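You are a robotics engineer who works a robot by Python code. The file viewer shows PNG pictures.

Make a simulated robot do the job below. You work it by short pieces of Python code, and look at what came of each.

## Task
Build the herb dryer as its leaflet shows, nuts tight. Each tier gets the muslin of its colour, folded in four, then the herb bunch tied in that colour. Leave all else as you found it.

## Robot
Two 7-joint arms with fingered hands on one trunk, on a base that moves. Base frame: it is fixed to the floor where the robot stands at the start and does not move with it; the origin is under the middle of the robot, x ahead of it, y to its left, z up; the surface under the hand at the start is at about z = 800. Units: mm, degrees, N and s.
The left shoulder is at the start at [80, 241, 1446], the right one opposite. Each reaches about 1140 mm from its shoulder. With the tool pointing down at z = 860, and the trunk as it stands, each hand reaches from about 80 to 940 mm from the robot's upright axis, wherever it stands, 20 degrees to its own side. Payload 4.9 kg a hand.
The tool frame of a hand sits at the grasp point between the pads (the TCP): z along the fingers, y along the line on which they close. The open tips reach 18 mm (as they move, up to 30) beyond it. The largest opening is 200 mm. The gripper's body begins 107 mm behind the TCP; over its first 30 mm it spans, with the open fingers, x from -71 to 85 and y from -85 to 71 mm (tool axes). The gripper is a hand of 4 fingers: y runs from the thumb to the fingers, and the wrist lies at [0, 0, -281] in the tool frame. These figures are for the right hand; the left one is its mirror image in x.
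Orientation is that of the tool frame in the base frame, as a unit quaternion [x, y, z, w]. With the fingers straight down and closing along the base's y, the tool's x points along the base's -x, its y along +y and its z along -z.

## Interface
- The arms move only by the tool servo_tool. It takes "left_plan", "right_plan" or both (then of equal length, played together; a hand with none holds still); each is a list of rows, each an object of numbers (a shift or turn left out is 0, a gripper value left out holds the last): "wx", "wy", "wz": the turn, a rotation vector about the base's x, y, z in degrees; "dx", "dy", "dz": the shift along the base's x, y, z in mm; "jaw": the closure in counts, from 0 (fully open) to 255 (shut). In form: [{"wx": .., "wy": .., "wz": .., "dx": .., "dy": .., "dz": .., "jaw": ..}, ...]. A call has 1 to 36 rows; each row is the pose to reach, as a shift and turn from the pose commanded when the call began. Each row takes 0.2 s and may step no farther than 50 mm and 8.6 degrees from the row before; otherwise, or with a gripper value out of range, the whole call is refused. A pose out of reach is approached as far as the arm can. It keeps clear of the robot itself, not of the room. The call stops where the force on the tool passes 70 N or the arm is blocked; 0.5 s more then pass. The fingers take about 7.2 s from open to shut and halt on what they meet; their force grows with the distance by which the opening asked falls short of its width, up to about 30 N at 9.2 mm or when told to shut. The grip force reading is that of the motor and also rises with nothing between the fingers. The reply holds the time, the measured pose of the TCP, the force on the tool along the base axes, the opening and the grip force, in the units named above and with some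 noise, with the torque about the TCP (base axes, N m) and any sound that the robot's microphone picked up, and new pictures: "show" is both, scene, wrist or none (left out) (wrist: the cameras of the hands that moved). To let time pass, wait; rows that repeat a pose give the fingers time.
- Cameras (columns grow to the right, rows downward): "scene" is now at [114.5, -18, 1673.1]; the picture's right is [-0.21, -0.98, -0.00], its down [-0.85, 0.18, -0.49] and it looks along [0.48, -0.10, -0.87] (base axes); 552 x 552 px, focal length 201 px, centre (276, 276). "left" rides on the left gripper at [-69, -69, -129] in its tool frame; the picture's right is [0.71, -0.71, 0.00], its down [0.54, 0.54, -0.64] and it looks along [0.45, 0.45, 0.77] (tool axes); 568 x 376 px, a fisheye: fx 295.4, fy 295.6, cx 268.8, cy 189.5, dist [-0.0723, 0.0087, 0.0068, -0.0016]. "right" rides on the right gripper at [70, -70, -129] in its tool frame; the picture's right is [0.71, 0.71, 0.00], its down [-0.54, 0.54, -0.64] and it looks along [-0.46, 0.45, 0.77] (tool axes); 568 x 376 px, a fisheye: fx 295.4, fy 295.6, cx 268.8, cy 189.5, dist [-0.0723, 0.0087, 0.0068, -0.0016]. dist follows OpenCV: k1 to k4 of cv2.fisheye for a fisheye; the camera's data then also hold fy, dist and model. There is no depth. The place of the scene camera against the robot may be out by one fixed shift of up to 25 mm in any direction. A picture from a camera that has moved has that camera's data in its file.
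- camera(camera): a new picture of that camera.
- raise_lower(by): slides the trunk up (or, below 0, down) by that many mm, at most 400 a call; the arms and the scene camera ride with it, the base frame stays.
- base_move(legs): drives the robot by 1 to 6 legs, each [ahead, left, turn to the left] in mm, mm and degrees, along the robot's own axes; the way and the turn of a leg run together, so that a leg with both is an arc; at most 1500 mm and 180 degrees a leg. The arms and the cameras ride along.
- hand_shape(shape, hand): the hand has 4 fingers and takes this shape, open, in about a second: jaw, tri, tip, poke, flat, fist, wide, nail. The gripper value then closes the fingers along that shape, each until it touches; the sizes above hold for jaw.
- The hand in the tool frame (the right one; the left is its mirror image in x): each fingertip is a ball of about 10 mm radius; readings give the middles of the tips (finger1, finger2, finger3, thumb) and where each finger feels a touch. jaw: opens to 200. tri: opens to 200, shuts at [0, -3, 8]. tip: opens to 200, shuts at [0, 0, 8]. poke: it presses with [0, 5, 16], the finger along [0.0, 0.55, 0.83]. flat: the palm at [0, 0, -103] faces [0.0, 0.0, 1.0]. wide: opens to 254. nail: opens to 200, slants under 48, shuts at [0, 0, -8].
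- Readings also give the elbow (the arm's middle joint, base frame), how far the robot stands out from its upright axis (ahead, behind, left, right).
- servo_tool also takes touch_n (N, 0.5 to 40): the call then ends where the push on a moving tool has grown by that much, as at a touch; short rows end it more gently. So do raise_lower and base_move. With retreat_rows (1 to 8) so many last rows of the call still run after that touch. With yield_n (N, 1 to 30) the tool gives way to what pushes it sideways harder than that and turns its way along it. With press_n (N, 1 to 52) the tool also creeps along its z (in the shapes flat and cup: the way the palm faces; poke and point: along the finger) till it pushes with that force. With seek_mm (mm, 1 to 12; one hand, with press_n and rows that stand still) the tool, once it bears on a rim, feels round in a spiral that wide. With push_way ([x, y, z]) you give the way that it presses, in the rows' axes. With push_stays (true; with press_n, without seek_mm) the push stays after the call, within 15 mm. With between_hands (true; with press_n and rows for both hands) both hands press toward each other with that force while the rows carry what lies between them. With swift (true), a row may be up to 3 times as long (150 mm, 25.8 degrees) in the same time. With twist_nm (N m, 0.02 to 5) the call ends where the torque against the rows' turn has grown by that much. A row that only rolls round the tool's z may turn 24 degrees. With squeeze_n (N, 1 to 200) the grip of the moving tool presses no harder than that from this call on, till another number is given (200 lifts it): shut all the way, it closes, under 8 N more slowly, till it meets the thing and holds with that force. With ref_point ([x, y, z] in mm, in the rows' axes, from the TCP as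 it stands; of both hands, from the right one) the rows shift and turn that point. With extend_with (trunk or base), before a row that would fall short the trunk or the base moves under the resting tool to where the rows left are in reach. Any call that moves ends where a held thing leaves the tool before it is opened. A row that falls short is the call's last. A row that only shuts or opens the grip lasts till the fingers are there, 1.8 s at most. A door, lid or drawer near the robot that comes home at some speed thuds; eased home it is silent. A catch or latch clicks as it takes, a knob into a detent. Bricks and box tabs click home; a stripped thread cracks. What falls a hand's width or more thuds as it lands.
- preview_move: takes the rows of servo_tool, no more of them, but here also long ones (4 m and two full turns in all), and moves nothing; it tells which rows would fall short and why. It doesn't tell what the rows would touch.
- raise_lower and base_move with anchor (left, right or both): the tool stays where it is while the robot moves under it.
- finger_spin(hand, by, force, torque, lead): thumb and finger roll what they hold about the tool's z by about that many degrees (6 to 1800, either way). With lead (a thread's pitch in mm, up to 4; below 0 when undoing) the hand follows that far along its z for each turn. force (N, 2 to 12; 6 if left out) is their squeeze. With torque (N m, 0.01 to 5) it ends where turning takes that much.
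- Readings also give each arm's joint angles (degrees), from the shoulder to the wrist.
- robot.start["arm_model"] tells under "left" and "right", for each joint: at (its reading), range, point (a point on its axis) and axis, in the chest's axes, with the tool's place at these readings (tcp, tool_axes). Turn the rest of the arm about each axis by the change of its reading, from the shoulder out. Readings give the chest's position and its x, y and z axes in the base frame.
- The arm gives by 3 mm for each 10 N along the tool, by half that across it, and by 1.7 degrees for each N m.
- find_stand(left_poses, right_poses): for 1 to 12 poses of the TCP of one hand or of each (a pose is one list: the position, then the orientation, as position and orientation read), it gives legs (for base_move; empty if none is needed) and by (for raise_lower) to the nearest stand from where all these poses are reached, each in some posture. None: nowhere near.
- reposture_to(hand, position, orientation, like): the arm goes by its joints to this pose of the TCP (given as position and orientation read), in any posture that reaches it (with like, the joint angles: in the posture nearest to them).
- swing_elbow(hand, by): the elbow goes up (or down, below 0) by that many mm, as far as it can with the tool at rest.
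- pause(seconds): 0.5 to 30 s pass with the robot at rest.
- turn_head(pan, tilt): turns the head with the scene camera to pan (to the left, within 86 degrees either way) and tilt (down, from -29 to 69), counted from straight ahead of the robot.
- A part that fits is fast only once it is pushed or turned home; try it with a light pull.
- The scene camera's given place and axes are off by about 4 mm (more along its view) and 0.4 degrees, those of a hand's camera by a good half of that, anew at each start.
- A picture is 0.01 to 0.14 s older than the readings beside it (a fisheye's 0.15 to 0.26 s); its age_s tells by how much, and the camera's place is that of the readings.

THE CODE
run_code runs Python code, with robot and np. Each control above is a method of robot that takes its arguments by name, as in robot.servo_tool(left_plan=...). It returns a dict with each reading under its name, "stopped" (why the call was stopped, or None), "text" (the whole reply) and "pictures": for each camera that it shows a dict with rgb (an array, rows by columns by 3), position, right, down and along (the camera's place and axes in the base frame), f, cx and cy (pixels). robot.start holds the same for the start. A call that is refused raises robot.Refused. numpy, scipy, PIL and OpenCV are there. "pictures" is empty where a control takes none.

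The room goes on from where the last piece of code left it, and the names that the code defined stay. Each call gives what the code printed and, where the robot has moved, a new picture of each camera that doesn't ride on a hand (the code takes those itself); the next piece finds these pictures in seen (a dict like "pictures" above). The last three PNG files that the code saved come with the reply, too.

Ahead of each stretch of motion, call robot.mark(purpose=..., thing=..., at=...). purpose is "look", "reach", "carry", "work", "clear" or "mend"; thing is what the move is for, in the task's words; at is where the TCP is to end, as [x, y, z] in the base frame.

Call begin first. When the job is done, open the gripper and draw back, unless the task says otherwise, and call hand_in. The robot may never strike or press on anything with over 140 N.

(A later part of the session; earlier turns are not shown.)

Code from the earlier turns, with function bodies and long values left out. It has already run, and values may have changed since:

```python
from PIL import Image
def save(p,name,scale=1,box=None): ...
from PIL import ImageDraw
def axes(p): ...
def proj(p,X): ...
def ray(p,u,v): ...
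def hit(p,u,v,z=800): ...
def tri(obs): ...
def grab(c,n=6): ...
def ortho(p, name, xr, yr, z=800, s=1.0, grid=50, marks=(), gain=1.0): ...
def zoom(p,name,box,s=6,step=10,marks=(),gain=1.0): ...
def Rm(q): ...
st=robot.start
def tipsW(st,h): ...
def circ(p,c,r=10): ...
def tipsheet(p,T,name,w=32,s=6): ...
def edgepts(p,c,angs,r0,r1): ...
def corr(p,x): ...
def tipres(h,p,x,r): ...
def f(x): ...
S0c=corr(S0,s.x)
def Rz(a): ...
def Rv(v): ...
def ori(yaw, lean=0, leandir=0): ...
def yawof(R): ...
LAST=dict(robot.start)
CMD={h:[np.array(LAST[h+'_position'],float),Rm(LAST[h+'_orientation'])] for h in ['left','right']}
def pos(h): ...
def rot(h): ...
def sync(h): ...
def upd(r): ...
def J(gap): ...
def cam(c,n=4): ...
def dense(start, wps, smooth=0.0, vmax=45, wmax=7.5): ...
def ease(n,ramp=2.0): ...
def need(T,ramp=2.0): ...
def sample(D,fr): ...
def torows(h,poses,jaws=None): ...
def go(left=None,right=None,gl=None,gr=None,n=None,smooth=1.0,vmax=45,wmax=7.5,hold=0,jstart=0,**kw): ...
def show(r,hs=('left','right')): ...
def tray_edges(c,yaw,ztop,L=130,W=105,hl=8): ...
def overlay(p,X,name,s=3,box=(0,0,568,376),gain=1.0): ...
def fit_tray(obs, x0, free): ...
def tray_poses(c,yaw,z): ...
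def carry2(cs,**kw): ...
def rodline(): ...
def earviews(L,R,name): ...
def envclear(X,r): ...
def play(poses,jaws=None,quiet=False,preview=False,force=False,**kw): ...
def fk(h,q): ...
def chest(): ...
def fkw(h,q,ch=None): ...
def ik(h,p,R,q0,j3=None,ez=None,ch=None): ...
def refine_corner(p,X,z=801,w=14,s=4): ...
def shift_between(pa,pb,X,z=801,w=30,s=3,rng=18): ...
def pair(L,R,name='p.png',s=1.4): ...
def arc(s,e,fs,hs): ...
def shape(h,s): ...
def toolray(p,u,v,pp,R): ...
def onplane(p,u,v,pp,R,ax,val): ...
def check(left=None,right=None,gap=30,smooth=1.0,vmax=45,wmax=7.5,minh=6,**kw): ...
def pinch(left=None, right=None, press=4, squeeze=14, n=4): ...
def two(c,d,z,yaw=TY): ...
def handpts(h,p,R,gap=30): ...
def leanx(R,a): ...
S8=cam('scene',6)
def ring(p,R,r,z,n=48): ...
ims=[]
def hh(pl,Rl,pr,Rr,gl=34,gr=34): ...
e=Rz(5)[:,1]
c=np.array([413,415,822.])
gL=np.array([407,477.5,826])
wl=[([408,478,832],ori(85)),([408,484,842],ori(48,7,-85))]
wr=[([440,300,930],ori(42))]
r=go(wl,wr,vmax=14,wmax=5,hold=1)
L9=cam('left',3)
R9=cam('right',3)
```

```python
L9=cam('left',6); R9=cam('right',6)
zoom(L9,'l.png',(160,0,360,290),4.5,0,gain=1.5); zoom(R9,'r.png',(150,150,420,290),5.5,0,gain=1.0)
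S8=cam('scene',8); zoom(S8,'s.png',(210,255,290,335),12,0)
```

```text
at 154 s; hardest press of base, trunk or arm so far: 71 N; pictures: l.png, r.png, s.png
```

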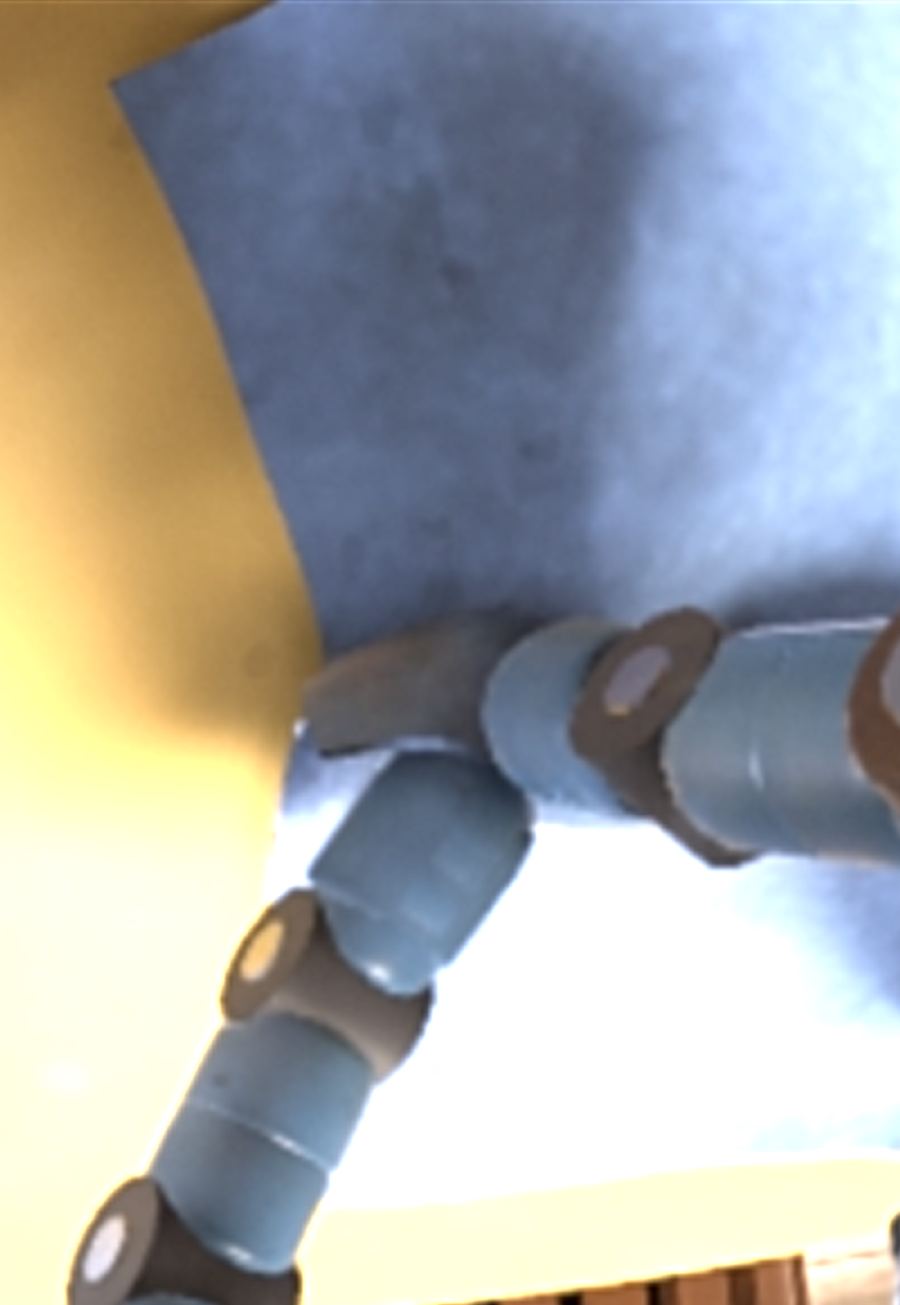

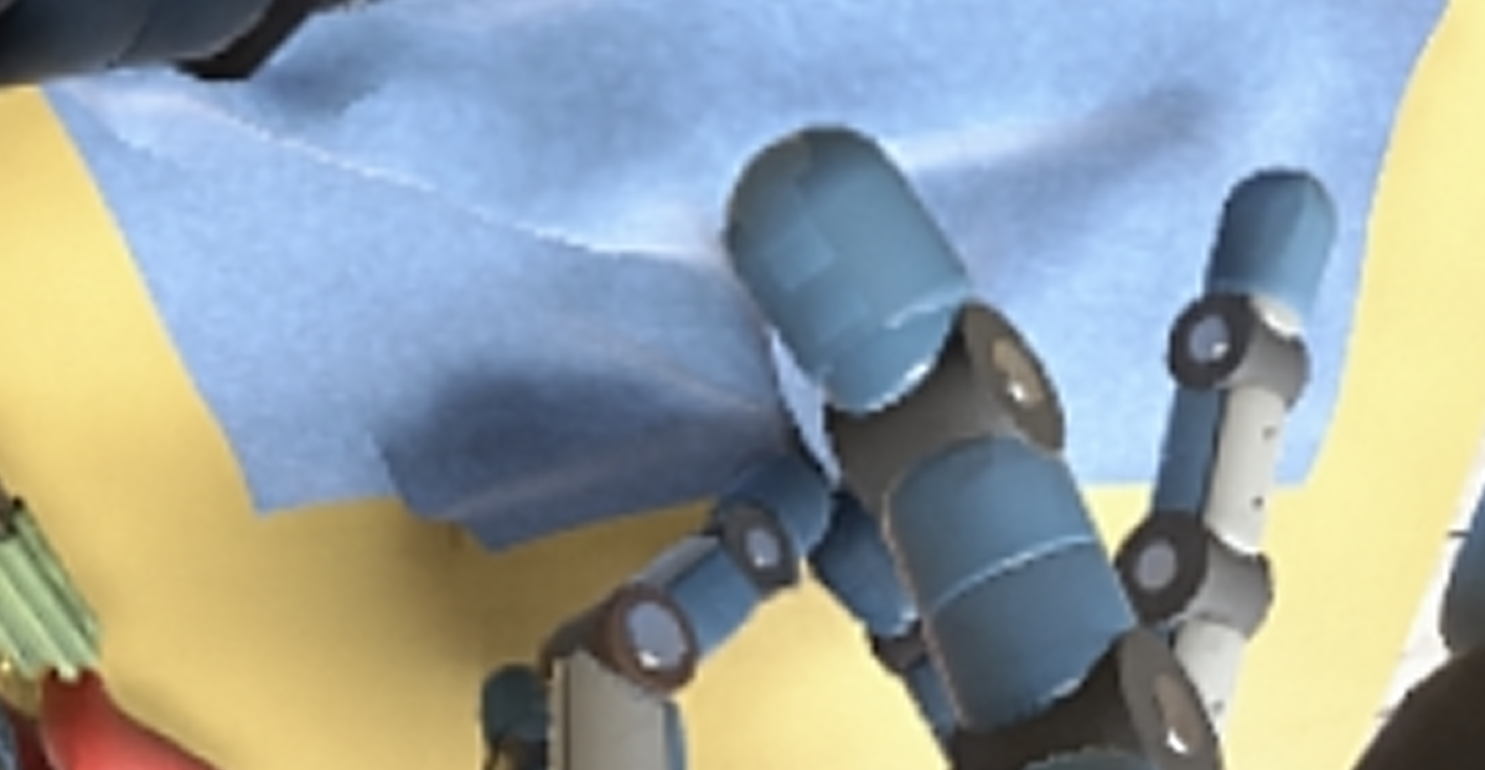

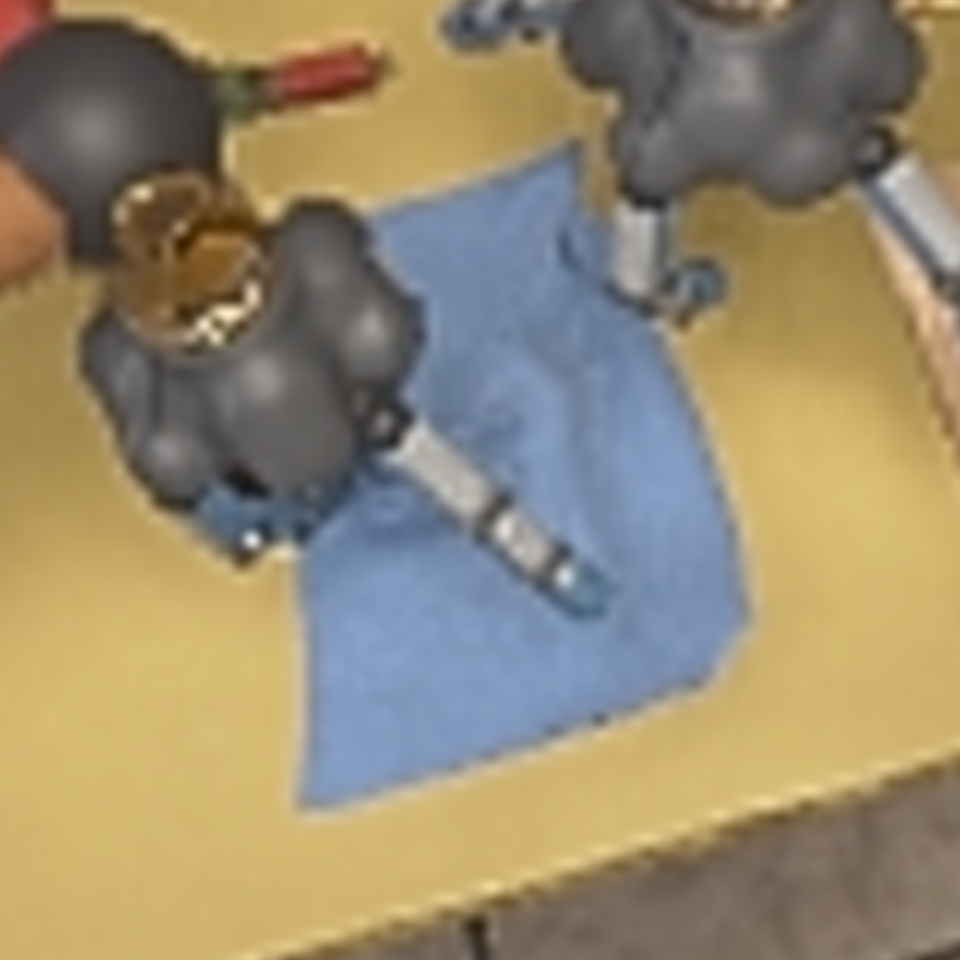

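```python
gR=np.array([418,334,825])
robot.mark(purpose='reach',thing='blue muslin',at=list(gR))
wr=[(gR+[3,-5,40],ori(44)),(gR,ori(44))]
check(None,wr,gap={'left':0,'right':40})
go(right=wr,vmax=22,quiet=True)
robot.mark(purpose='work',thing='blue muslin',at=[418,334,821])
r=pinch(None,[0,0,0],press=5,squeeze=12)
print(r['right_fingertips'])
L9=cam('left',2); R9=cam('right',2); pair(L9,R9)
```

```text
clearance {'hands': (24, 38), 'Rrodl': (24, 40), 'Rboard': (17, 40)}
t 161.2 stopped: None base [-153.2, 399.0, -0.6] chest z 1565.8
  right [416.8, 334.7, 820.5] yaw 44.1 z [ 0.001  0.007 -1.   ] F [1.5, 0.4, 3.8] gap 0.0 gf 12.0 elb [236.0, 3.0, 1284.0] J [32, 53, -114, 84, 52, -67, -67]
[[115.7, -0.8, 6.4], [-1.1, 8.8, 9.0], [-114.9, 0.1, 7.0], [0.0, -4.8, 8.8]]
at 161 s; hardest press of base, trunk or arm so far: 71 N; pictures: scene, p.png
```

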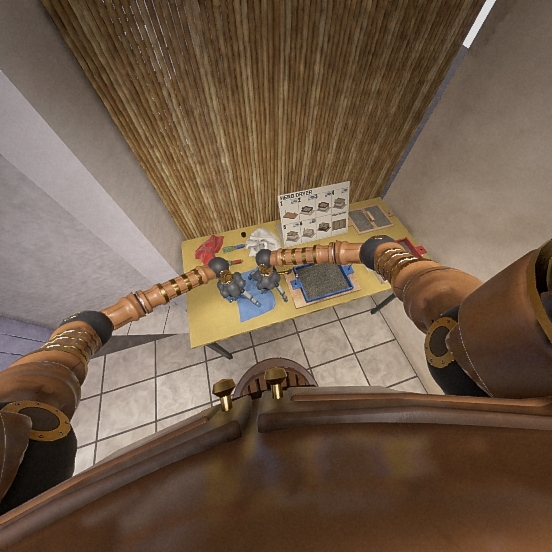

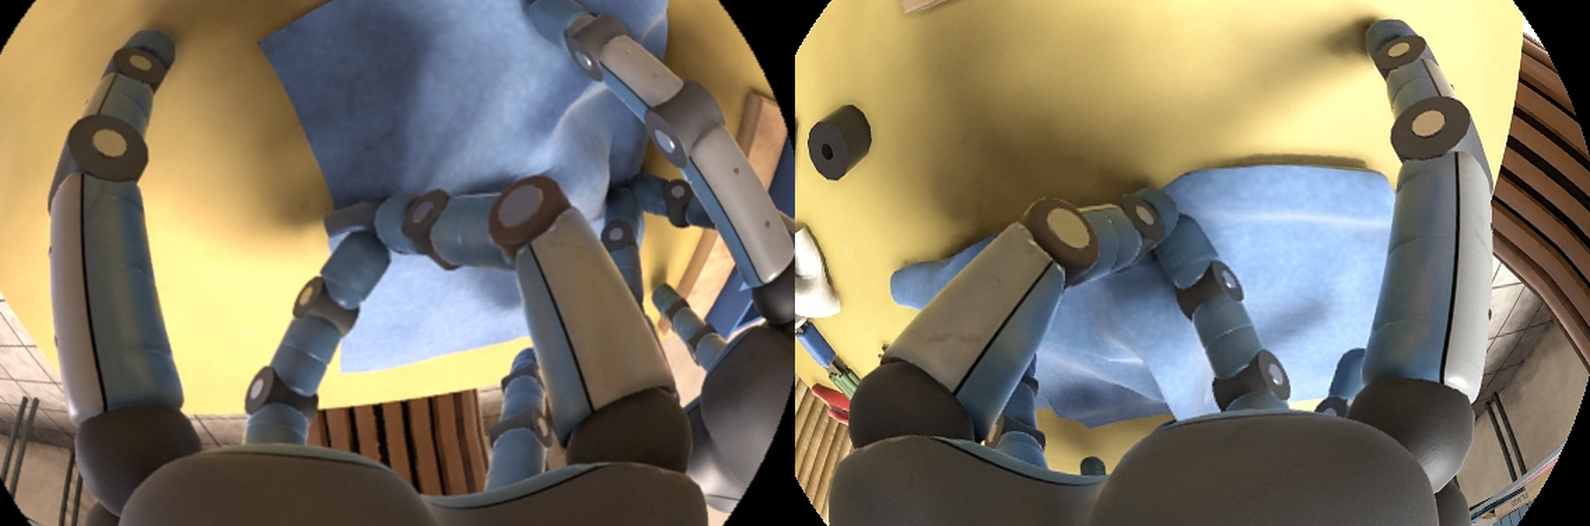

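```python
robot.mark(purpose='work',thing='blue muslin',at=[408,485,990])
def pairposes(c,z,d=150,yaw=4.7,al=44,out=4,fwd=0):
    e=Rz(yaw)[:,1]; f=Rz(yaw)[:,0]; c=np.array([c[0],c[1],z],float)
    F=Rv(e*fwd)   # wrists lead toward +x
    return (c+e*d/2,F@ori(al,out,yaw-90)),(c-e*d/2,F@ori(al,out,yaw+90))
wl=[([407.5,484,850],None),pairposes([412,409],900)[0]]; wr=[([417,334,850],ori(44,1,95)),pairposes([412,409],900)[1]]
check(wl,wr,gap=0)
r=go(wl,wr,vmax=12,hold=1)
L9=cam('left',3); R9=cam('right',3); pair(L9,R9)
S8=cam('scene',6); zoom(S8,'s.png',(210,255,290,335),10,0)
```

```text
clearance {'hands': (23, 17), 'Rrodl': (22, 0), 'Rboard': (27, 0)}
t 163.6 stopped: None base [-153.2, 399.0, -0.6] chest z 1565.8
  left [405.2, 484.3, 896.9] yaw 44.4 z [-0.006 -0.069 -0.998] F [-1.7, 1.2, 0.4] gap 18.4 gf 11.6 elb [207.0, 854.0, 1285.0] J [44, 53, -111, 98, -129, 75, 19]
  right [417.8, 333.4, 897.8] yaw 43.9 z [-0.006  0.064 -0.998] F [1.0, 0.8, -1.2] gap 0.0 gf 2.8 elb [236.0, -36.0, 1310.0] J [37, 57, -111, 95, 56, -72, -66]
at 164 s; hardest press of base, trunk or arm so far: 71 N; pictures: scene, p.png, s.png
```

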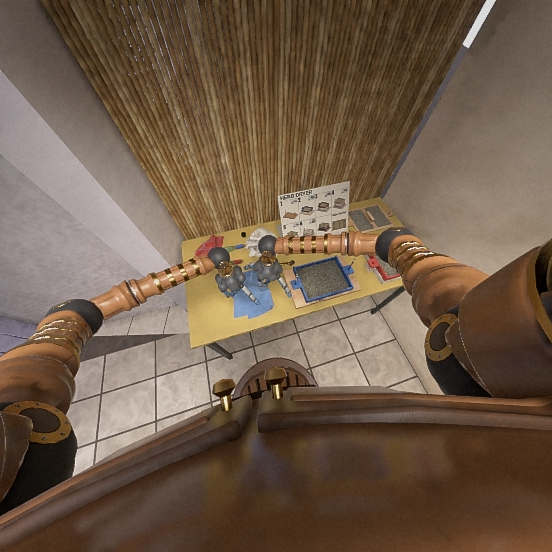

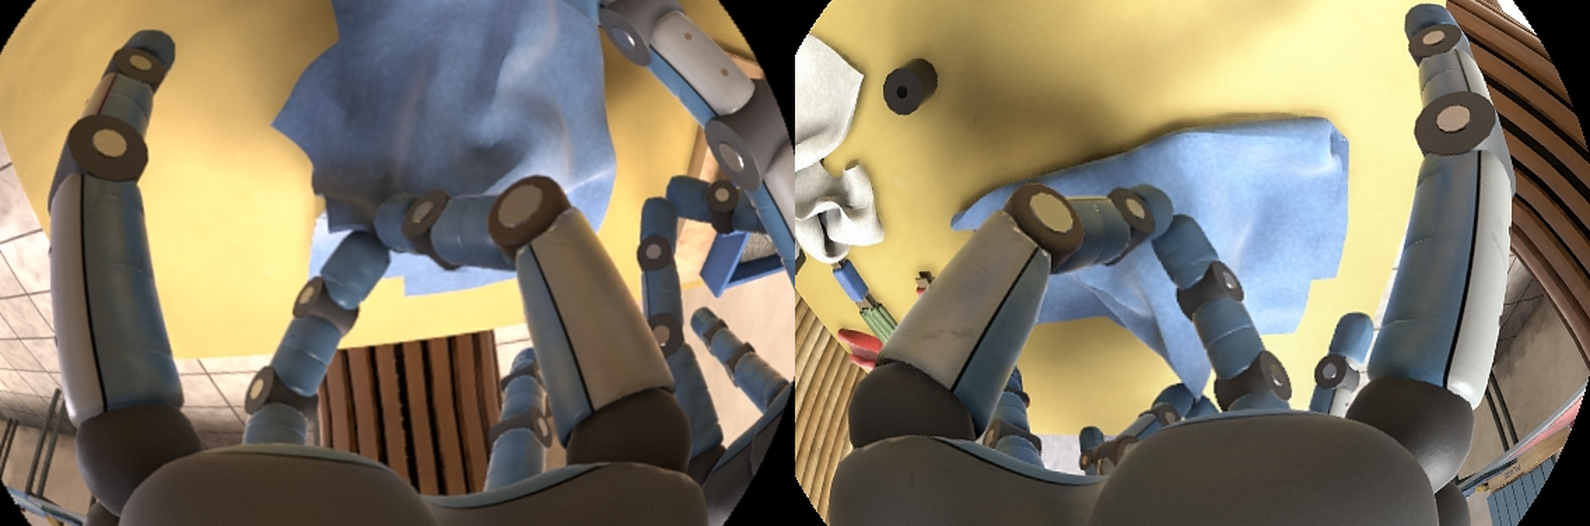

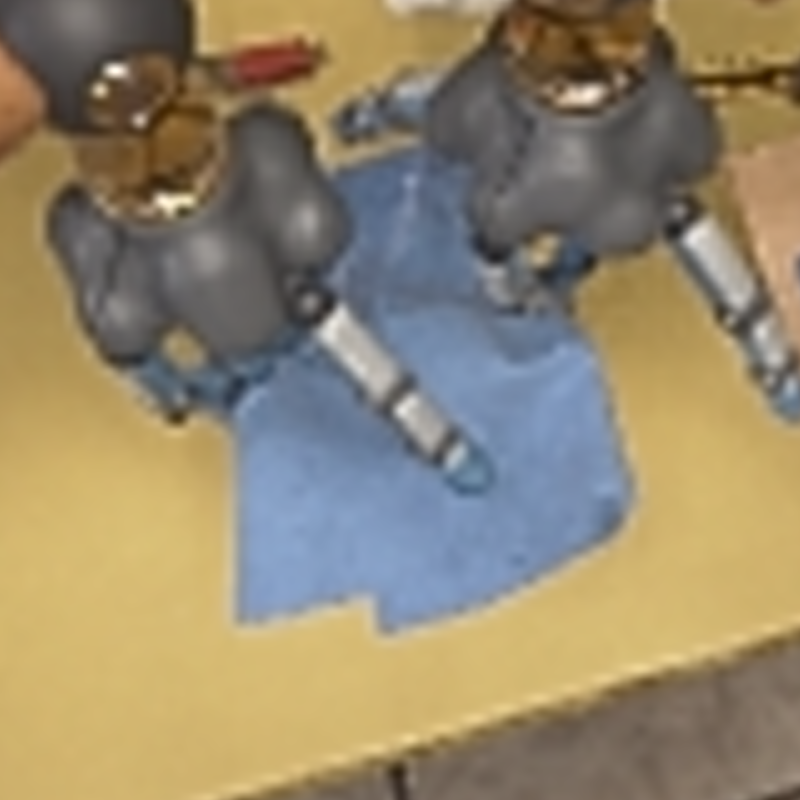

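```python
L9=cam('left',6); R9=cam('right',6); S8=cam('scene',8)
ortho(R9,'r.png',(250,600),(280,540),802,3.5,20,gain=0.95)
ortho(L9,'l.png',(250,600),(280,540),802,3.5,20,gain=1.25)
ortho(S8,'o.png',(250,600),(280,540),802,3.5,20)
```

```text
at 164 s; hardest press of base, trunk or arm so far: 71 N; pictures: r.png, l.png, o.png
```

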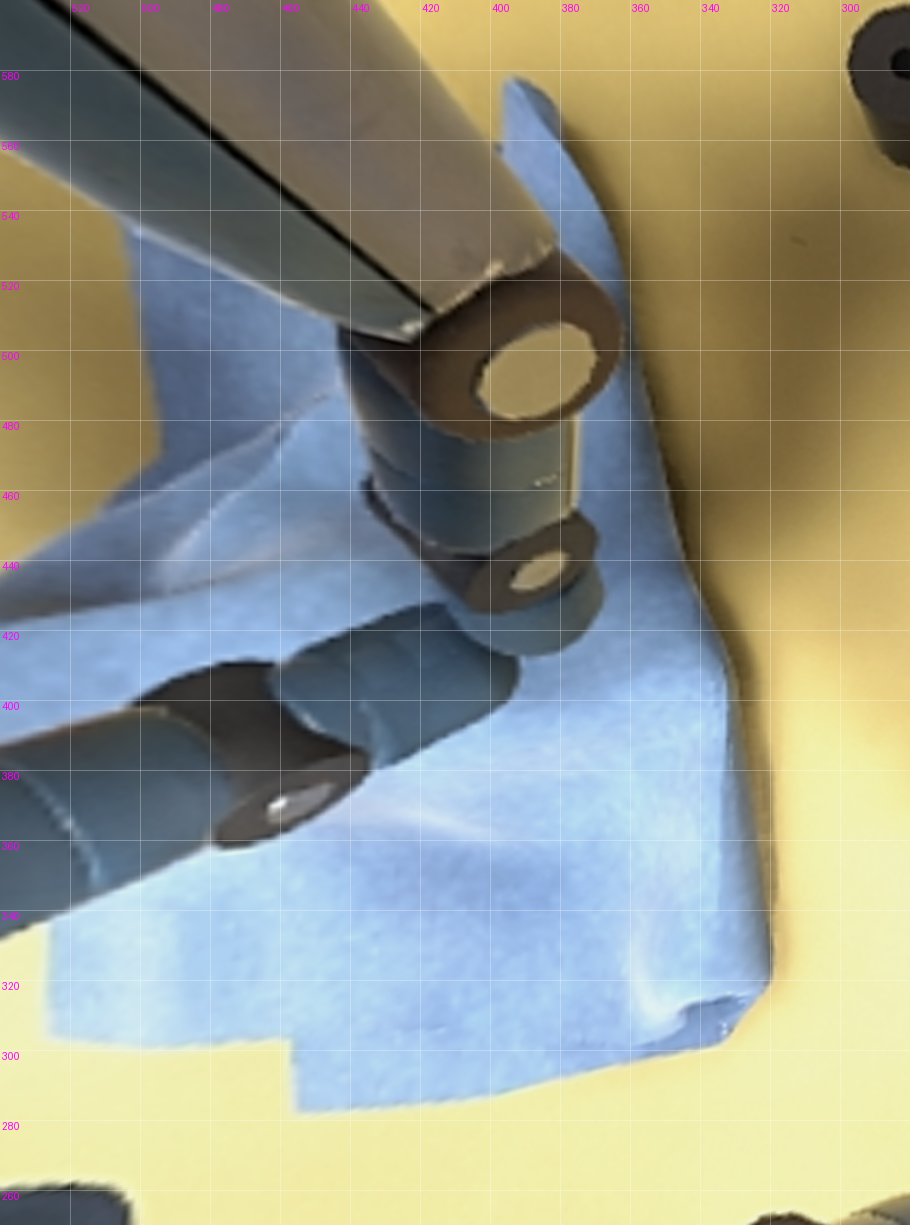

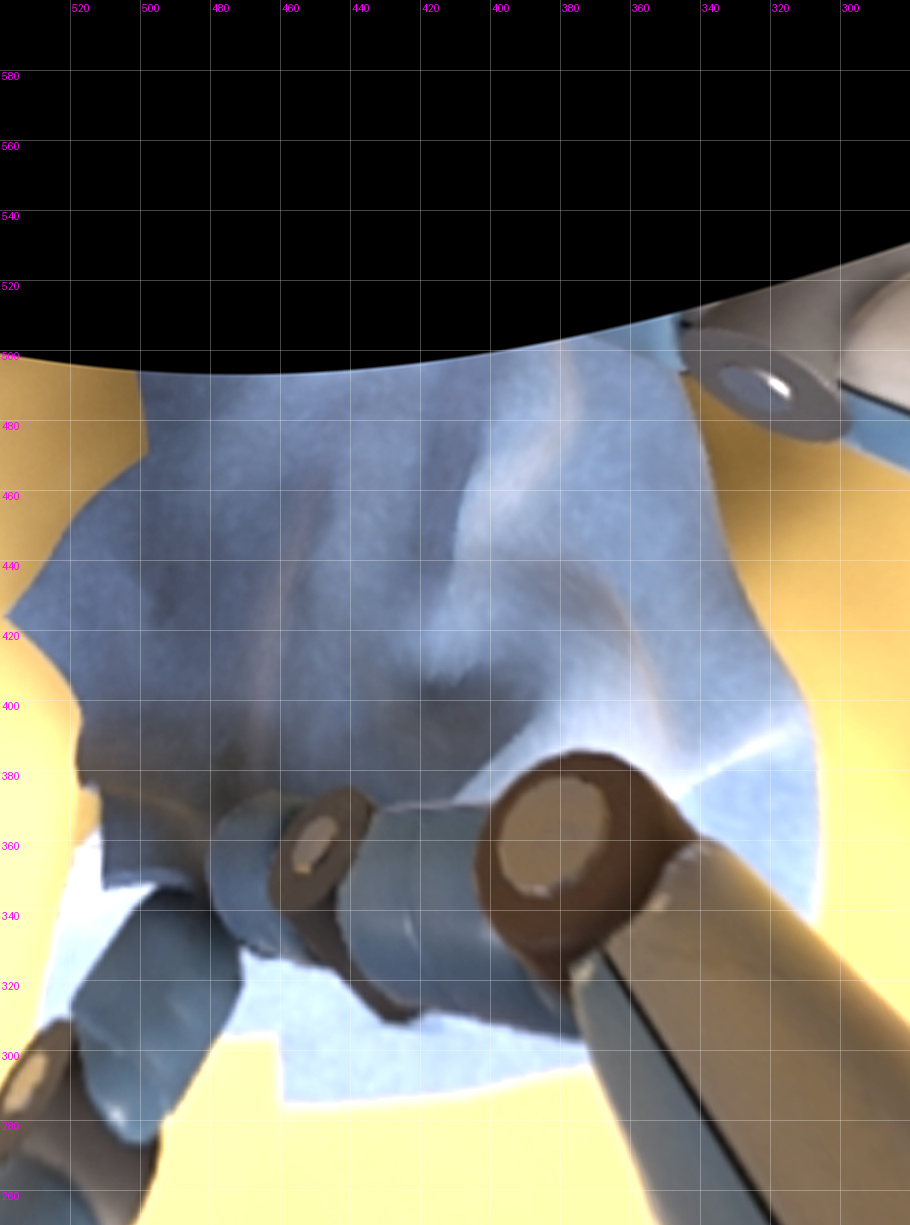

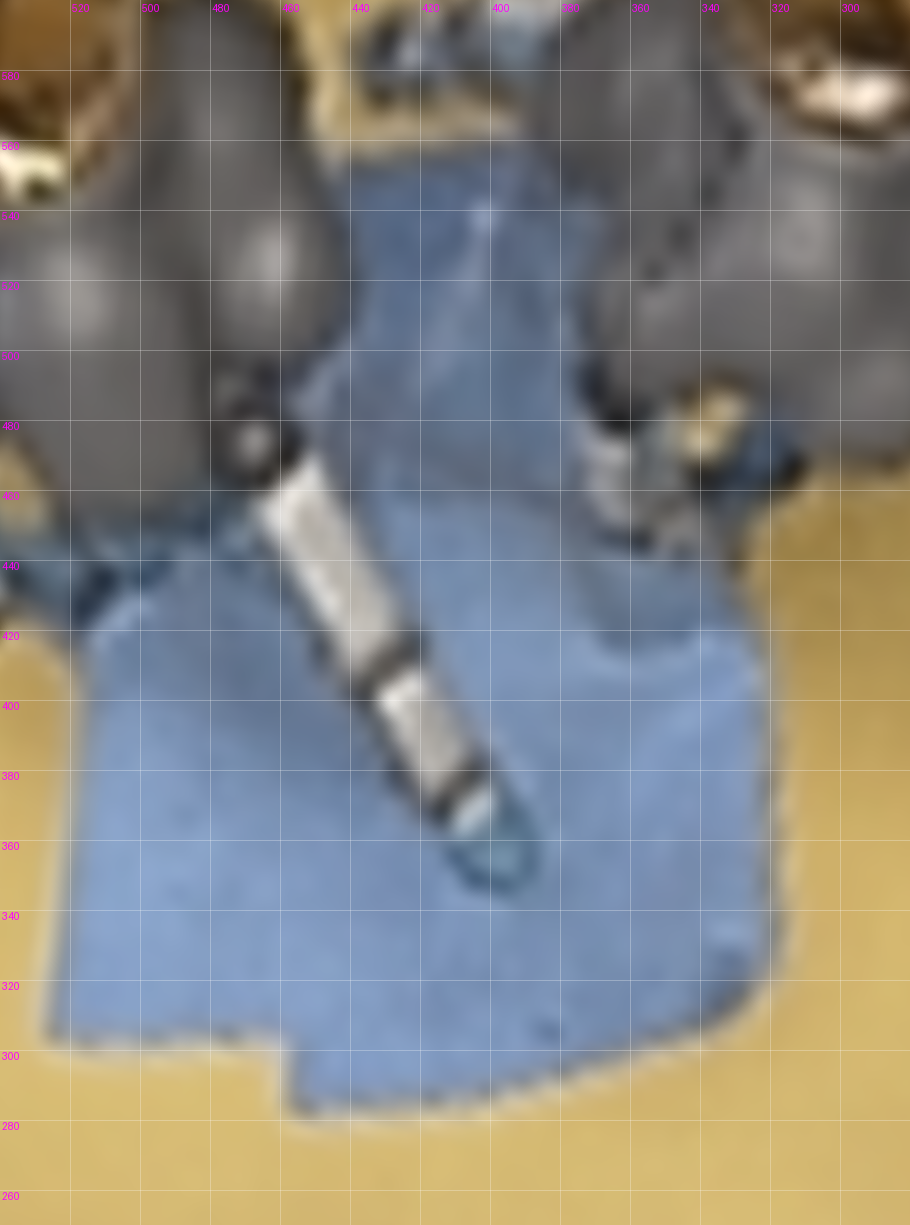

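```python
robot.mark(purpose='mend',thing='blue muslin',at=[405,497,824])
wl=[([405,490,870],ori(55)),([404,497,826],ori(88))]; wr=[([470,300,940],ori(35)),([545,340,950],ori(15))]
check(wl,wr,gap={'left':0,'right':30})
go(wl,wr,gr=28,vmax=20,wmax=6,quiet=True)
go([(CMD['left'][0]-[0,0,6],None)],n=2,press_n=3,quiet=True)
go([(CMD['left'][0],None)],gl=44,n=3,hold=1,press_n=3)
pl=CMD['left'][0].copy()
wl=[(pl+[0,0,55],None),([300,560,930],ori(40))]
check(wl,None,gap=40); go(wl,gl=28,jstart=3,hold=1)
L9=cam('left',4); R9=cam('right',4); S8=cam('scene',8)
ortho(R9,'r.png',(230,600),(280,580),802,3,20,gain=0.95)
ortho(L9,'l.png',(230,600),(280,580),802,3,20,gain=1.1)
ortho(S8,'o.png',(230,600),(280,580),802,3,20)
```

```text
clearance {'hands': (24, 0)}
t 168.9 stopped: None base [-153.2, 399.0, -0.6] chest z 1565.2
  left [403.1, 497.5, 818.1] yaw 87.9 z [-0.007 -0.001 -1.   ] F [-2.2, 0.8, 1.7] gap 39.5 gf 2.5 elb [157.0, 813.0, 1219.0] J [46, 41, -106, 88, -140, 78, 54]
clearance {'hands': (73, 8)}
t 171.9 stopped: None base [-153.2, 399.0, -0.6] chest z 1564.7
  left [299.9, 560.7, 929.7] yaw 40.2 z [ 0.002 -0.006 -1.   ] F [-1.2, 1.6, -0.6] gap 28.2 gf 0.0 elb [158.0, 939.0, 1319.0] J [58, 60, -124, 118, -134, 79, 25]
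at 172 s; hardest press of base, trunk or arm so far: 71 N; pictures: scene, r.png, l.png, o.png
```

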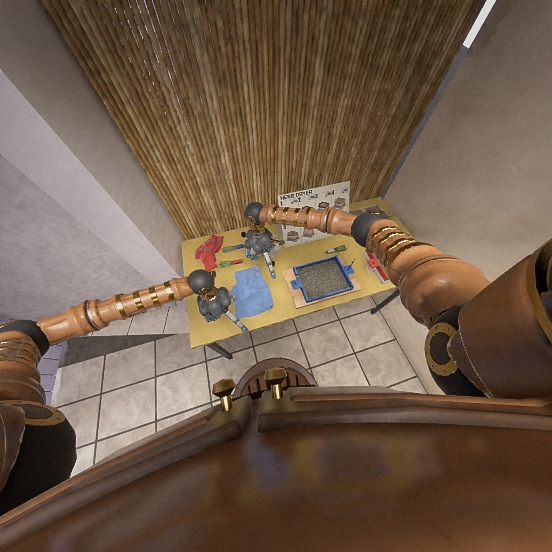

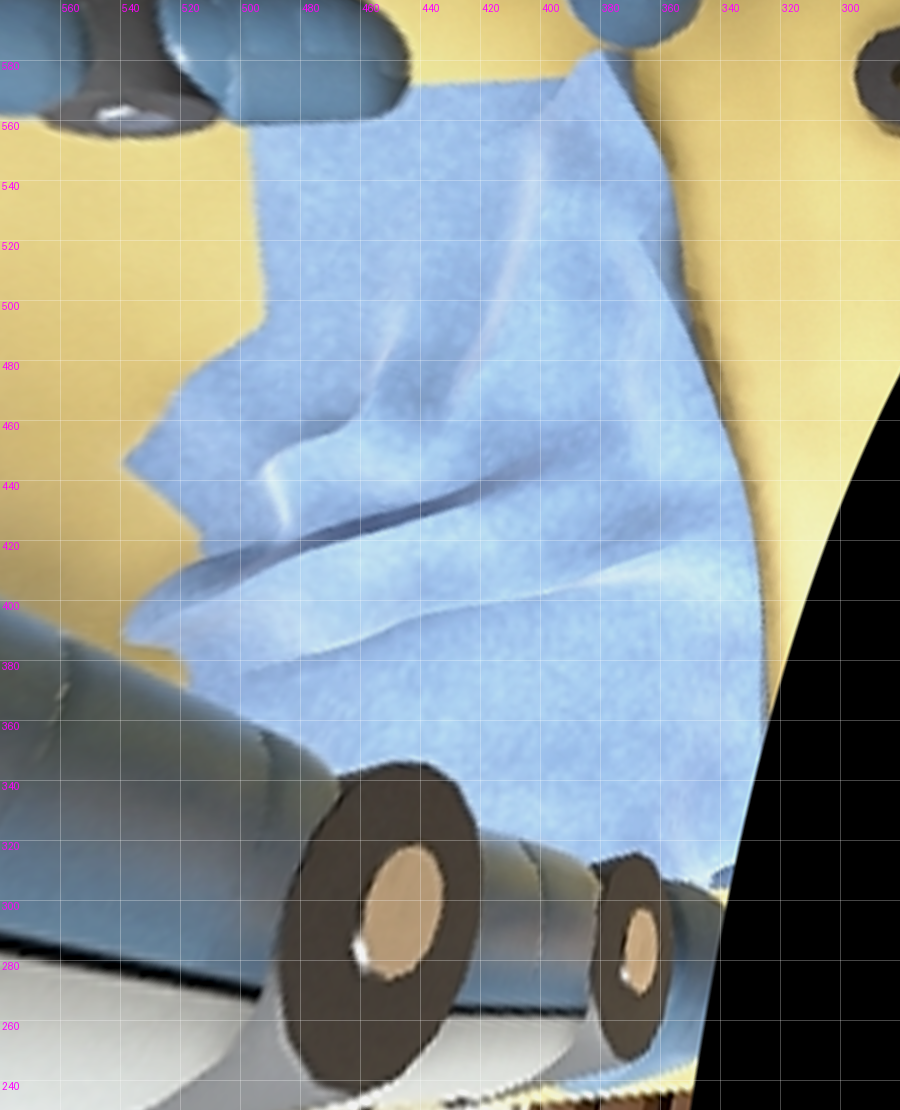

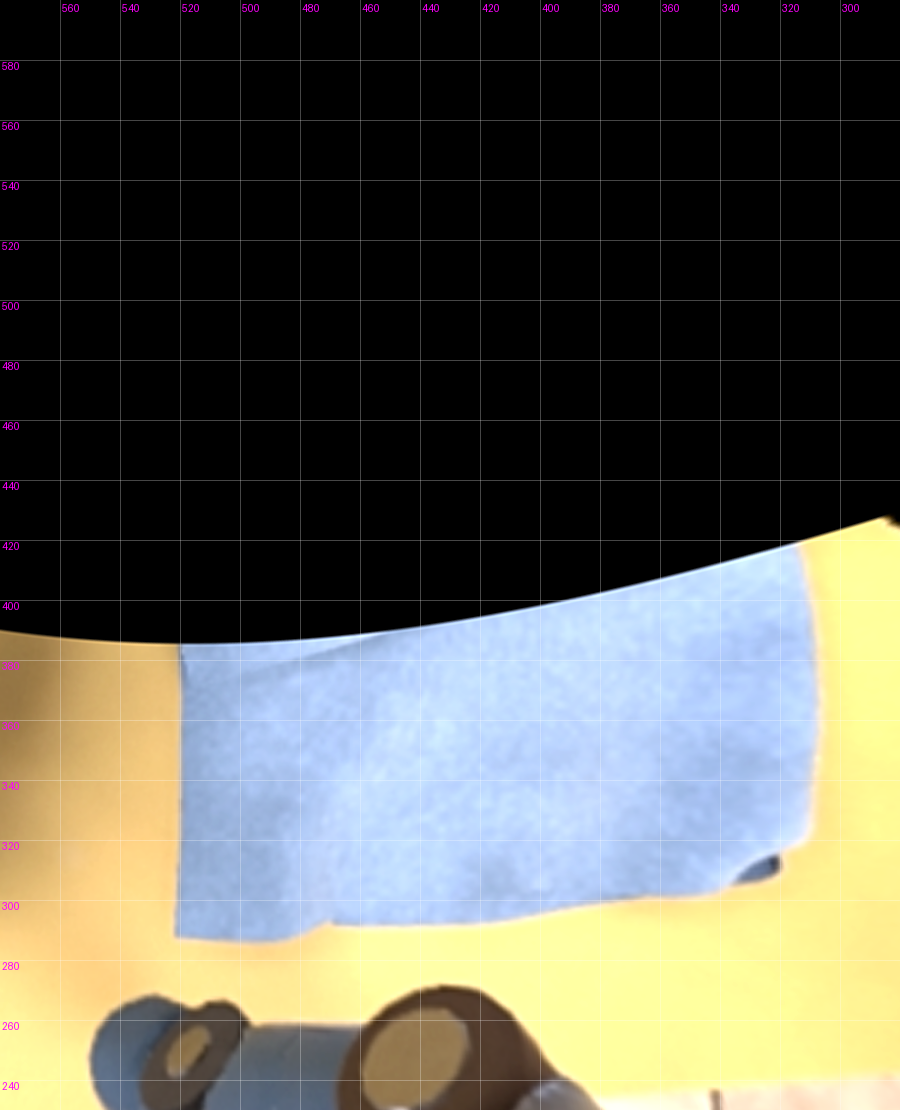

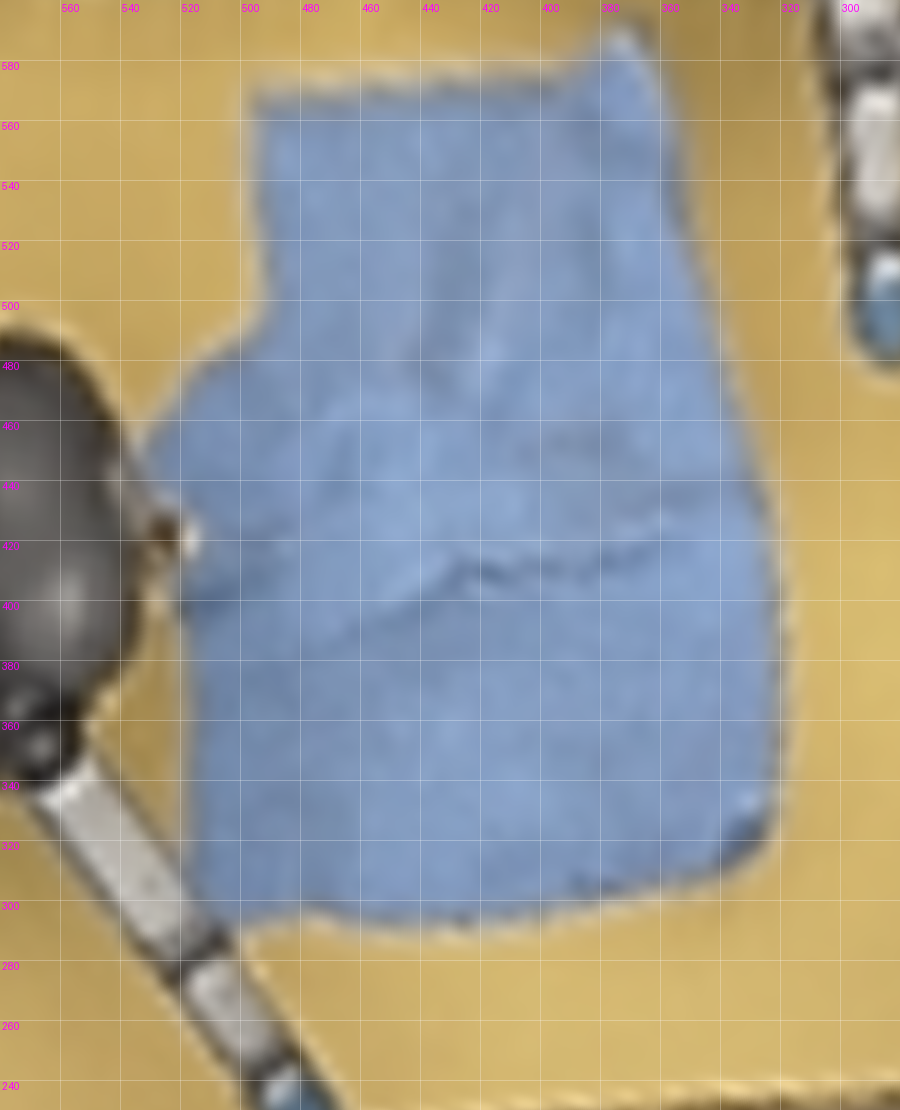

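```python
def tipgap(h): T=np.array(LAST[h+'_fingertips']); return round(float(np.linalg.norm(T[1]-T[3])),1)
gR=np.array([449,505,825])
robot.mark(purpose='mend',thing='blue muslin',at=list(gR))
wl=[([250,580,930],ori(0)),([245,540,915],ori(-48))]; wr=[([510,440,930],ori(70)),(gR+[4,-4,40],ori(90)),(gR,ori(90))]
check(wl,wr,gap=30)
go(wl,wr,gl=29,gr=29,vmax=30,quiet=True)
r=pinch(None,[0,0,0],press=5,squeeze=12); print('tips',tipgap('right'))
wr=[([470,510,850],ori(80)),([525,515,860],ori(52))]
check(None,wr,gap={'left':29,'right':0})
r=go(right=wr,vmax=16,hold=1); print('tips',tipgap('right'))
L9=cam('left',3); R9=cam('right',3); pair(L9,R9)
ortho(L9,'l.png',(230,450),(380,580),802,4,20,gain=1.1)
```

```text
clearance {'hands': (28, 33)}
t 178.1 stopped: stopped in row 1 (right hand): the held thing left the tool; the commanded pose is now the measured one base [-153.2, 399.0, -0.6] chest z 1565.4
  right [449.5, 504.7, 817.4] yaw 89.8 z [ 0.001 -0.004 -1.   ] F [-1.0, 0.3, 10.0] gap 10.7 gf 0.1 elb [288.0, 179.0, 1304.0] J [2, 56, -105, 62, 63, -63, -110]
   > stopped in row 1 (right hand): the held thing left the tool; the commanded pose is now the measured one
Traceback (most recent call last):
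  File "code65", line 8, in <module>
    r=pinch(None,[0,0,0],press=5,squeeze=12); print('tips',tipgap('right'))
  File "code43", line 21, in pinch
    r=go(**{h:[(CMD[h][0]+np.array(sh[h],float),None)] for h in hs},gl=0 if left is not None else None,gr=0 if right is not None else None,n=n,hold=3,press_n=press,squeeze_n=squeeze)
  File "code8", line 60, in go
    return play(poses,jaws,**kw)
  File "code23", line 31, in play
    if short or (r['stopped'] and not (kw.get('touch_n') or kw.get('twist_nm') or kw.get('seek_mm'))): raise RuntimeError('move ended early')
                                                                                                       ^^^^^^^^^^^^^^^^^^^^^^^^^^^^^^^^^^^^^^
RuntimeError: move ended early
at 178 s; hardest press of base, trunk or arm so far: 71 N; pictures: scene
```

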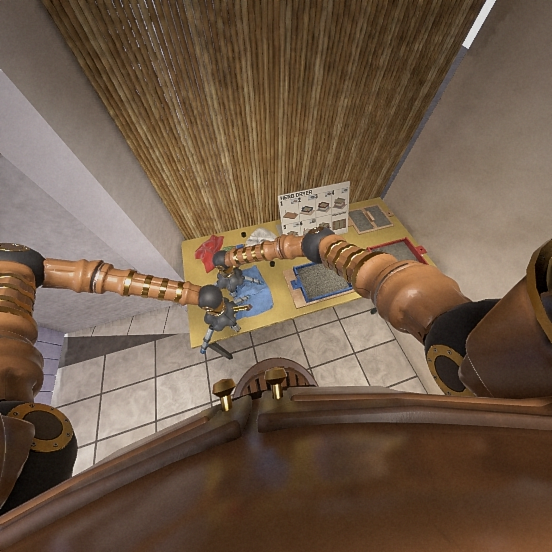

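```python
print(LAST['right_fingertips'],tipgap('right'))
L9=cam('left',3); R9=cam('right',3); pair(L9,R9); zoom(R9,'r.png',(160,60,400,260),5,0)
```

```text
[[145.5, 0.2, -12.1], [-0.4, 10.8, 6.5], [-145.1, -0.2, -13.0], [0.0, -10.9, 5.3]] 21.7
at 178 s; hardest press of base, trunk or arm so far: 71 N; pictures: p.png, r.png
```

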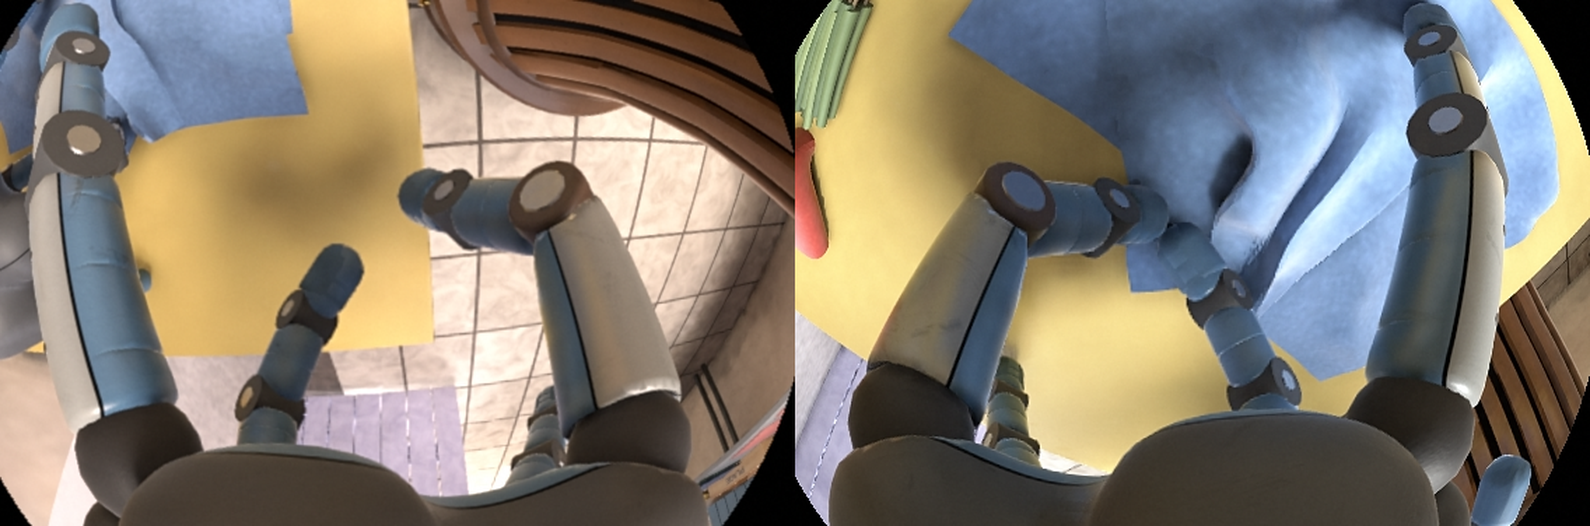

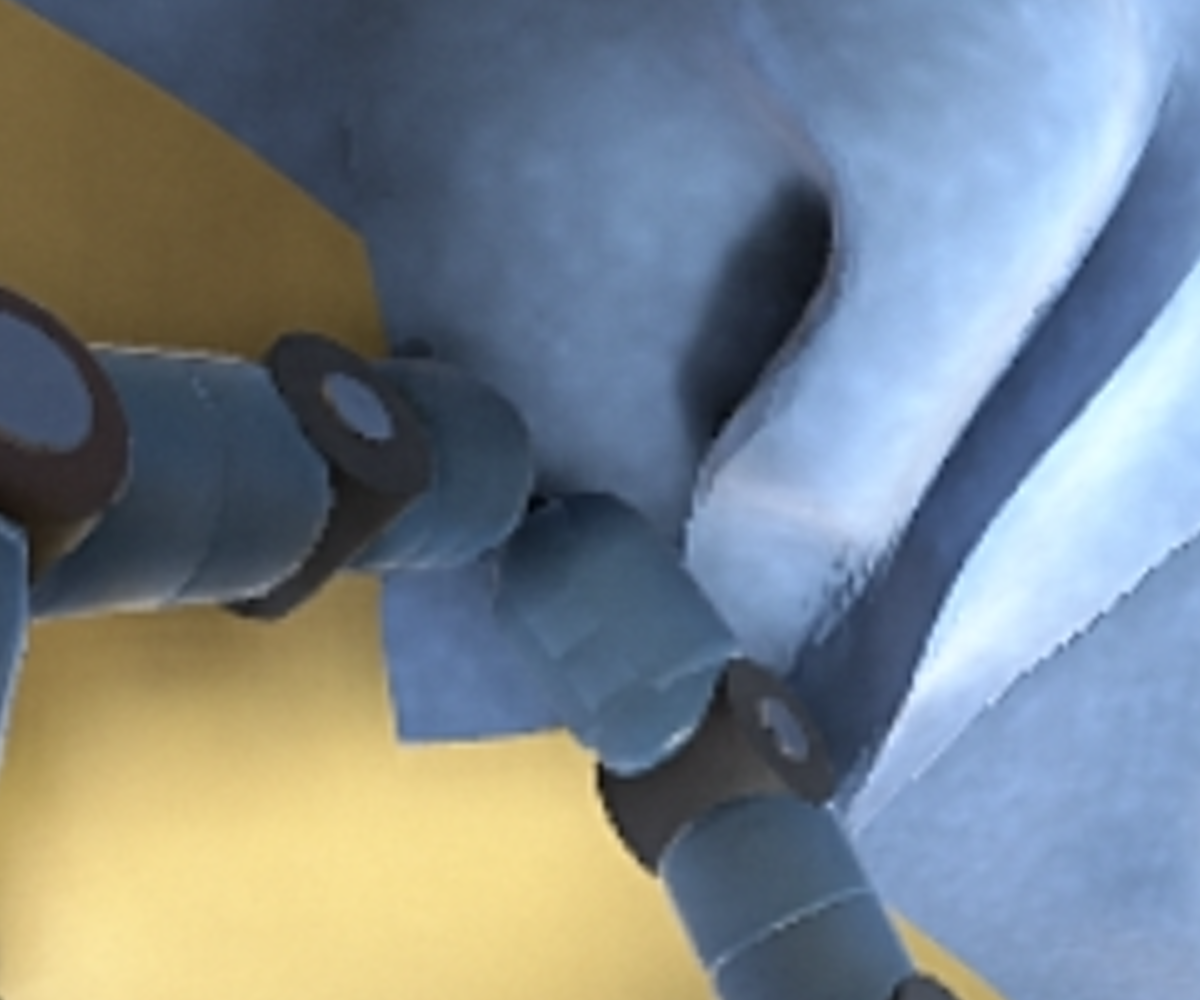

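```python
ortho(R9,'r.png',(380,520),(440,570),802,7,10,marks=tipsW(LAST,'right'),gain=1.2)
ortho(L9,'l.png',(260,500),(420,580),802,5,20,marks=tipsW(LAST,'right'),gain=1.2)
print(LAST['text'])
```

```text
time_s: 178.1
left_position: [244.7, 540.3, 914.9]
left_orientation: [0.404, 0.915, -0.002, -0.001]
left_ft_force: [-1.1, 1.3, -0.9]
left_moment: [-0.17, -0.1, 0.1]
left_finger_gap: 28.2
left_finger_force: 0.1
left_shape: tip
left_fingertips: [[-145.6, 0.2, -12.3], [0.1, 24.6, 8.4], [145.9, 0.5, -13.3], [-0.7, -23.7, 7.4]]
left_joint angles: [39.0, 75.9, -138.9, 121.5, -132.9, 60.2, -36.1]
left_elbow: [280.0, 884.0, 1426.0]
right_position: [449.5, 504.7, 817.4]
right_orientation: [-0.706, 0.708, -0.002, -0.001]
right_ft_force: [-1.0, 0.3, 10.0]
right_moment: [-0.12, -0.24, 0.09]
right_finger_gap: 10.7
right_finger_force: 0.1
right_shape: tip
right_fingertips: [[145.5, 0.2, -12.1], [-0.4, 10.8, 6.5], [-145.1, -0.2, -13.0], [0.0, -10.9, 5.3]]
right_joint angles: [2.5, 55.6, -105.0, 62.2, 62.9, -63.1, -109.5]
right_elbow: [288.0, 179.0, 1304.0]
right joints allow a turn about the tool's z of: [310.0, -60.0]
trunk travel left (down, up): [-583.0, 257.0]
robot x, y, heading: [-153.2, 399.0, -0.6]
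stands out: [700.0, 300.0, 580.0, 320.0]
chest position: [-148.0, 402.4, 1565.4]
chest axes: [[0.9999, -0.0112, -0.0036], [0.0112, 0.9999, -0.0011], [0.0036, 0.001, 1.0]]
head pan, tilt: [-11.8, 60.3]
hardest press of base, trunk or arm so far: 71 N
stops so far: 1
stopped in row 1 (right hand): the held thing left the tool; the commanded pose is now the measured one
at 178 s; hardest press of base, trunk or arm so far: 71 N; pictures: r.png, l.png
```

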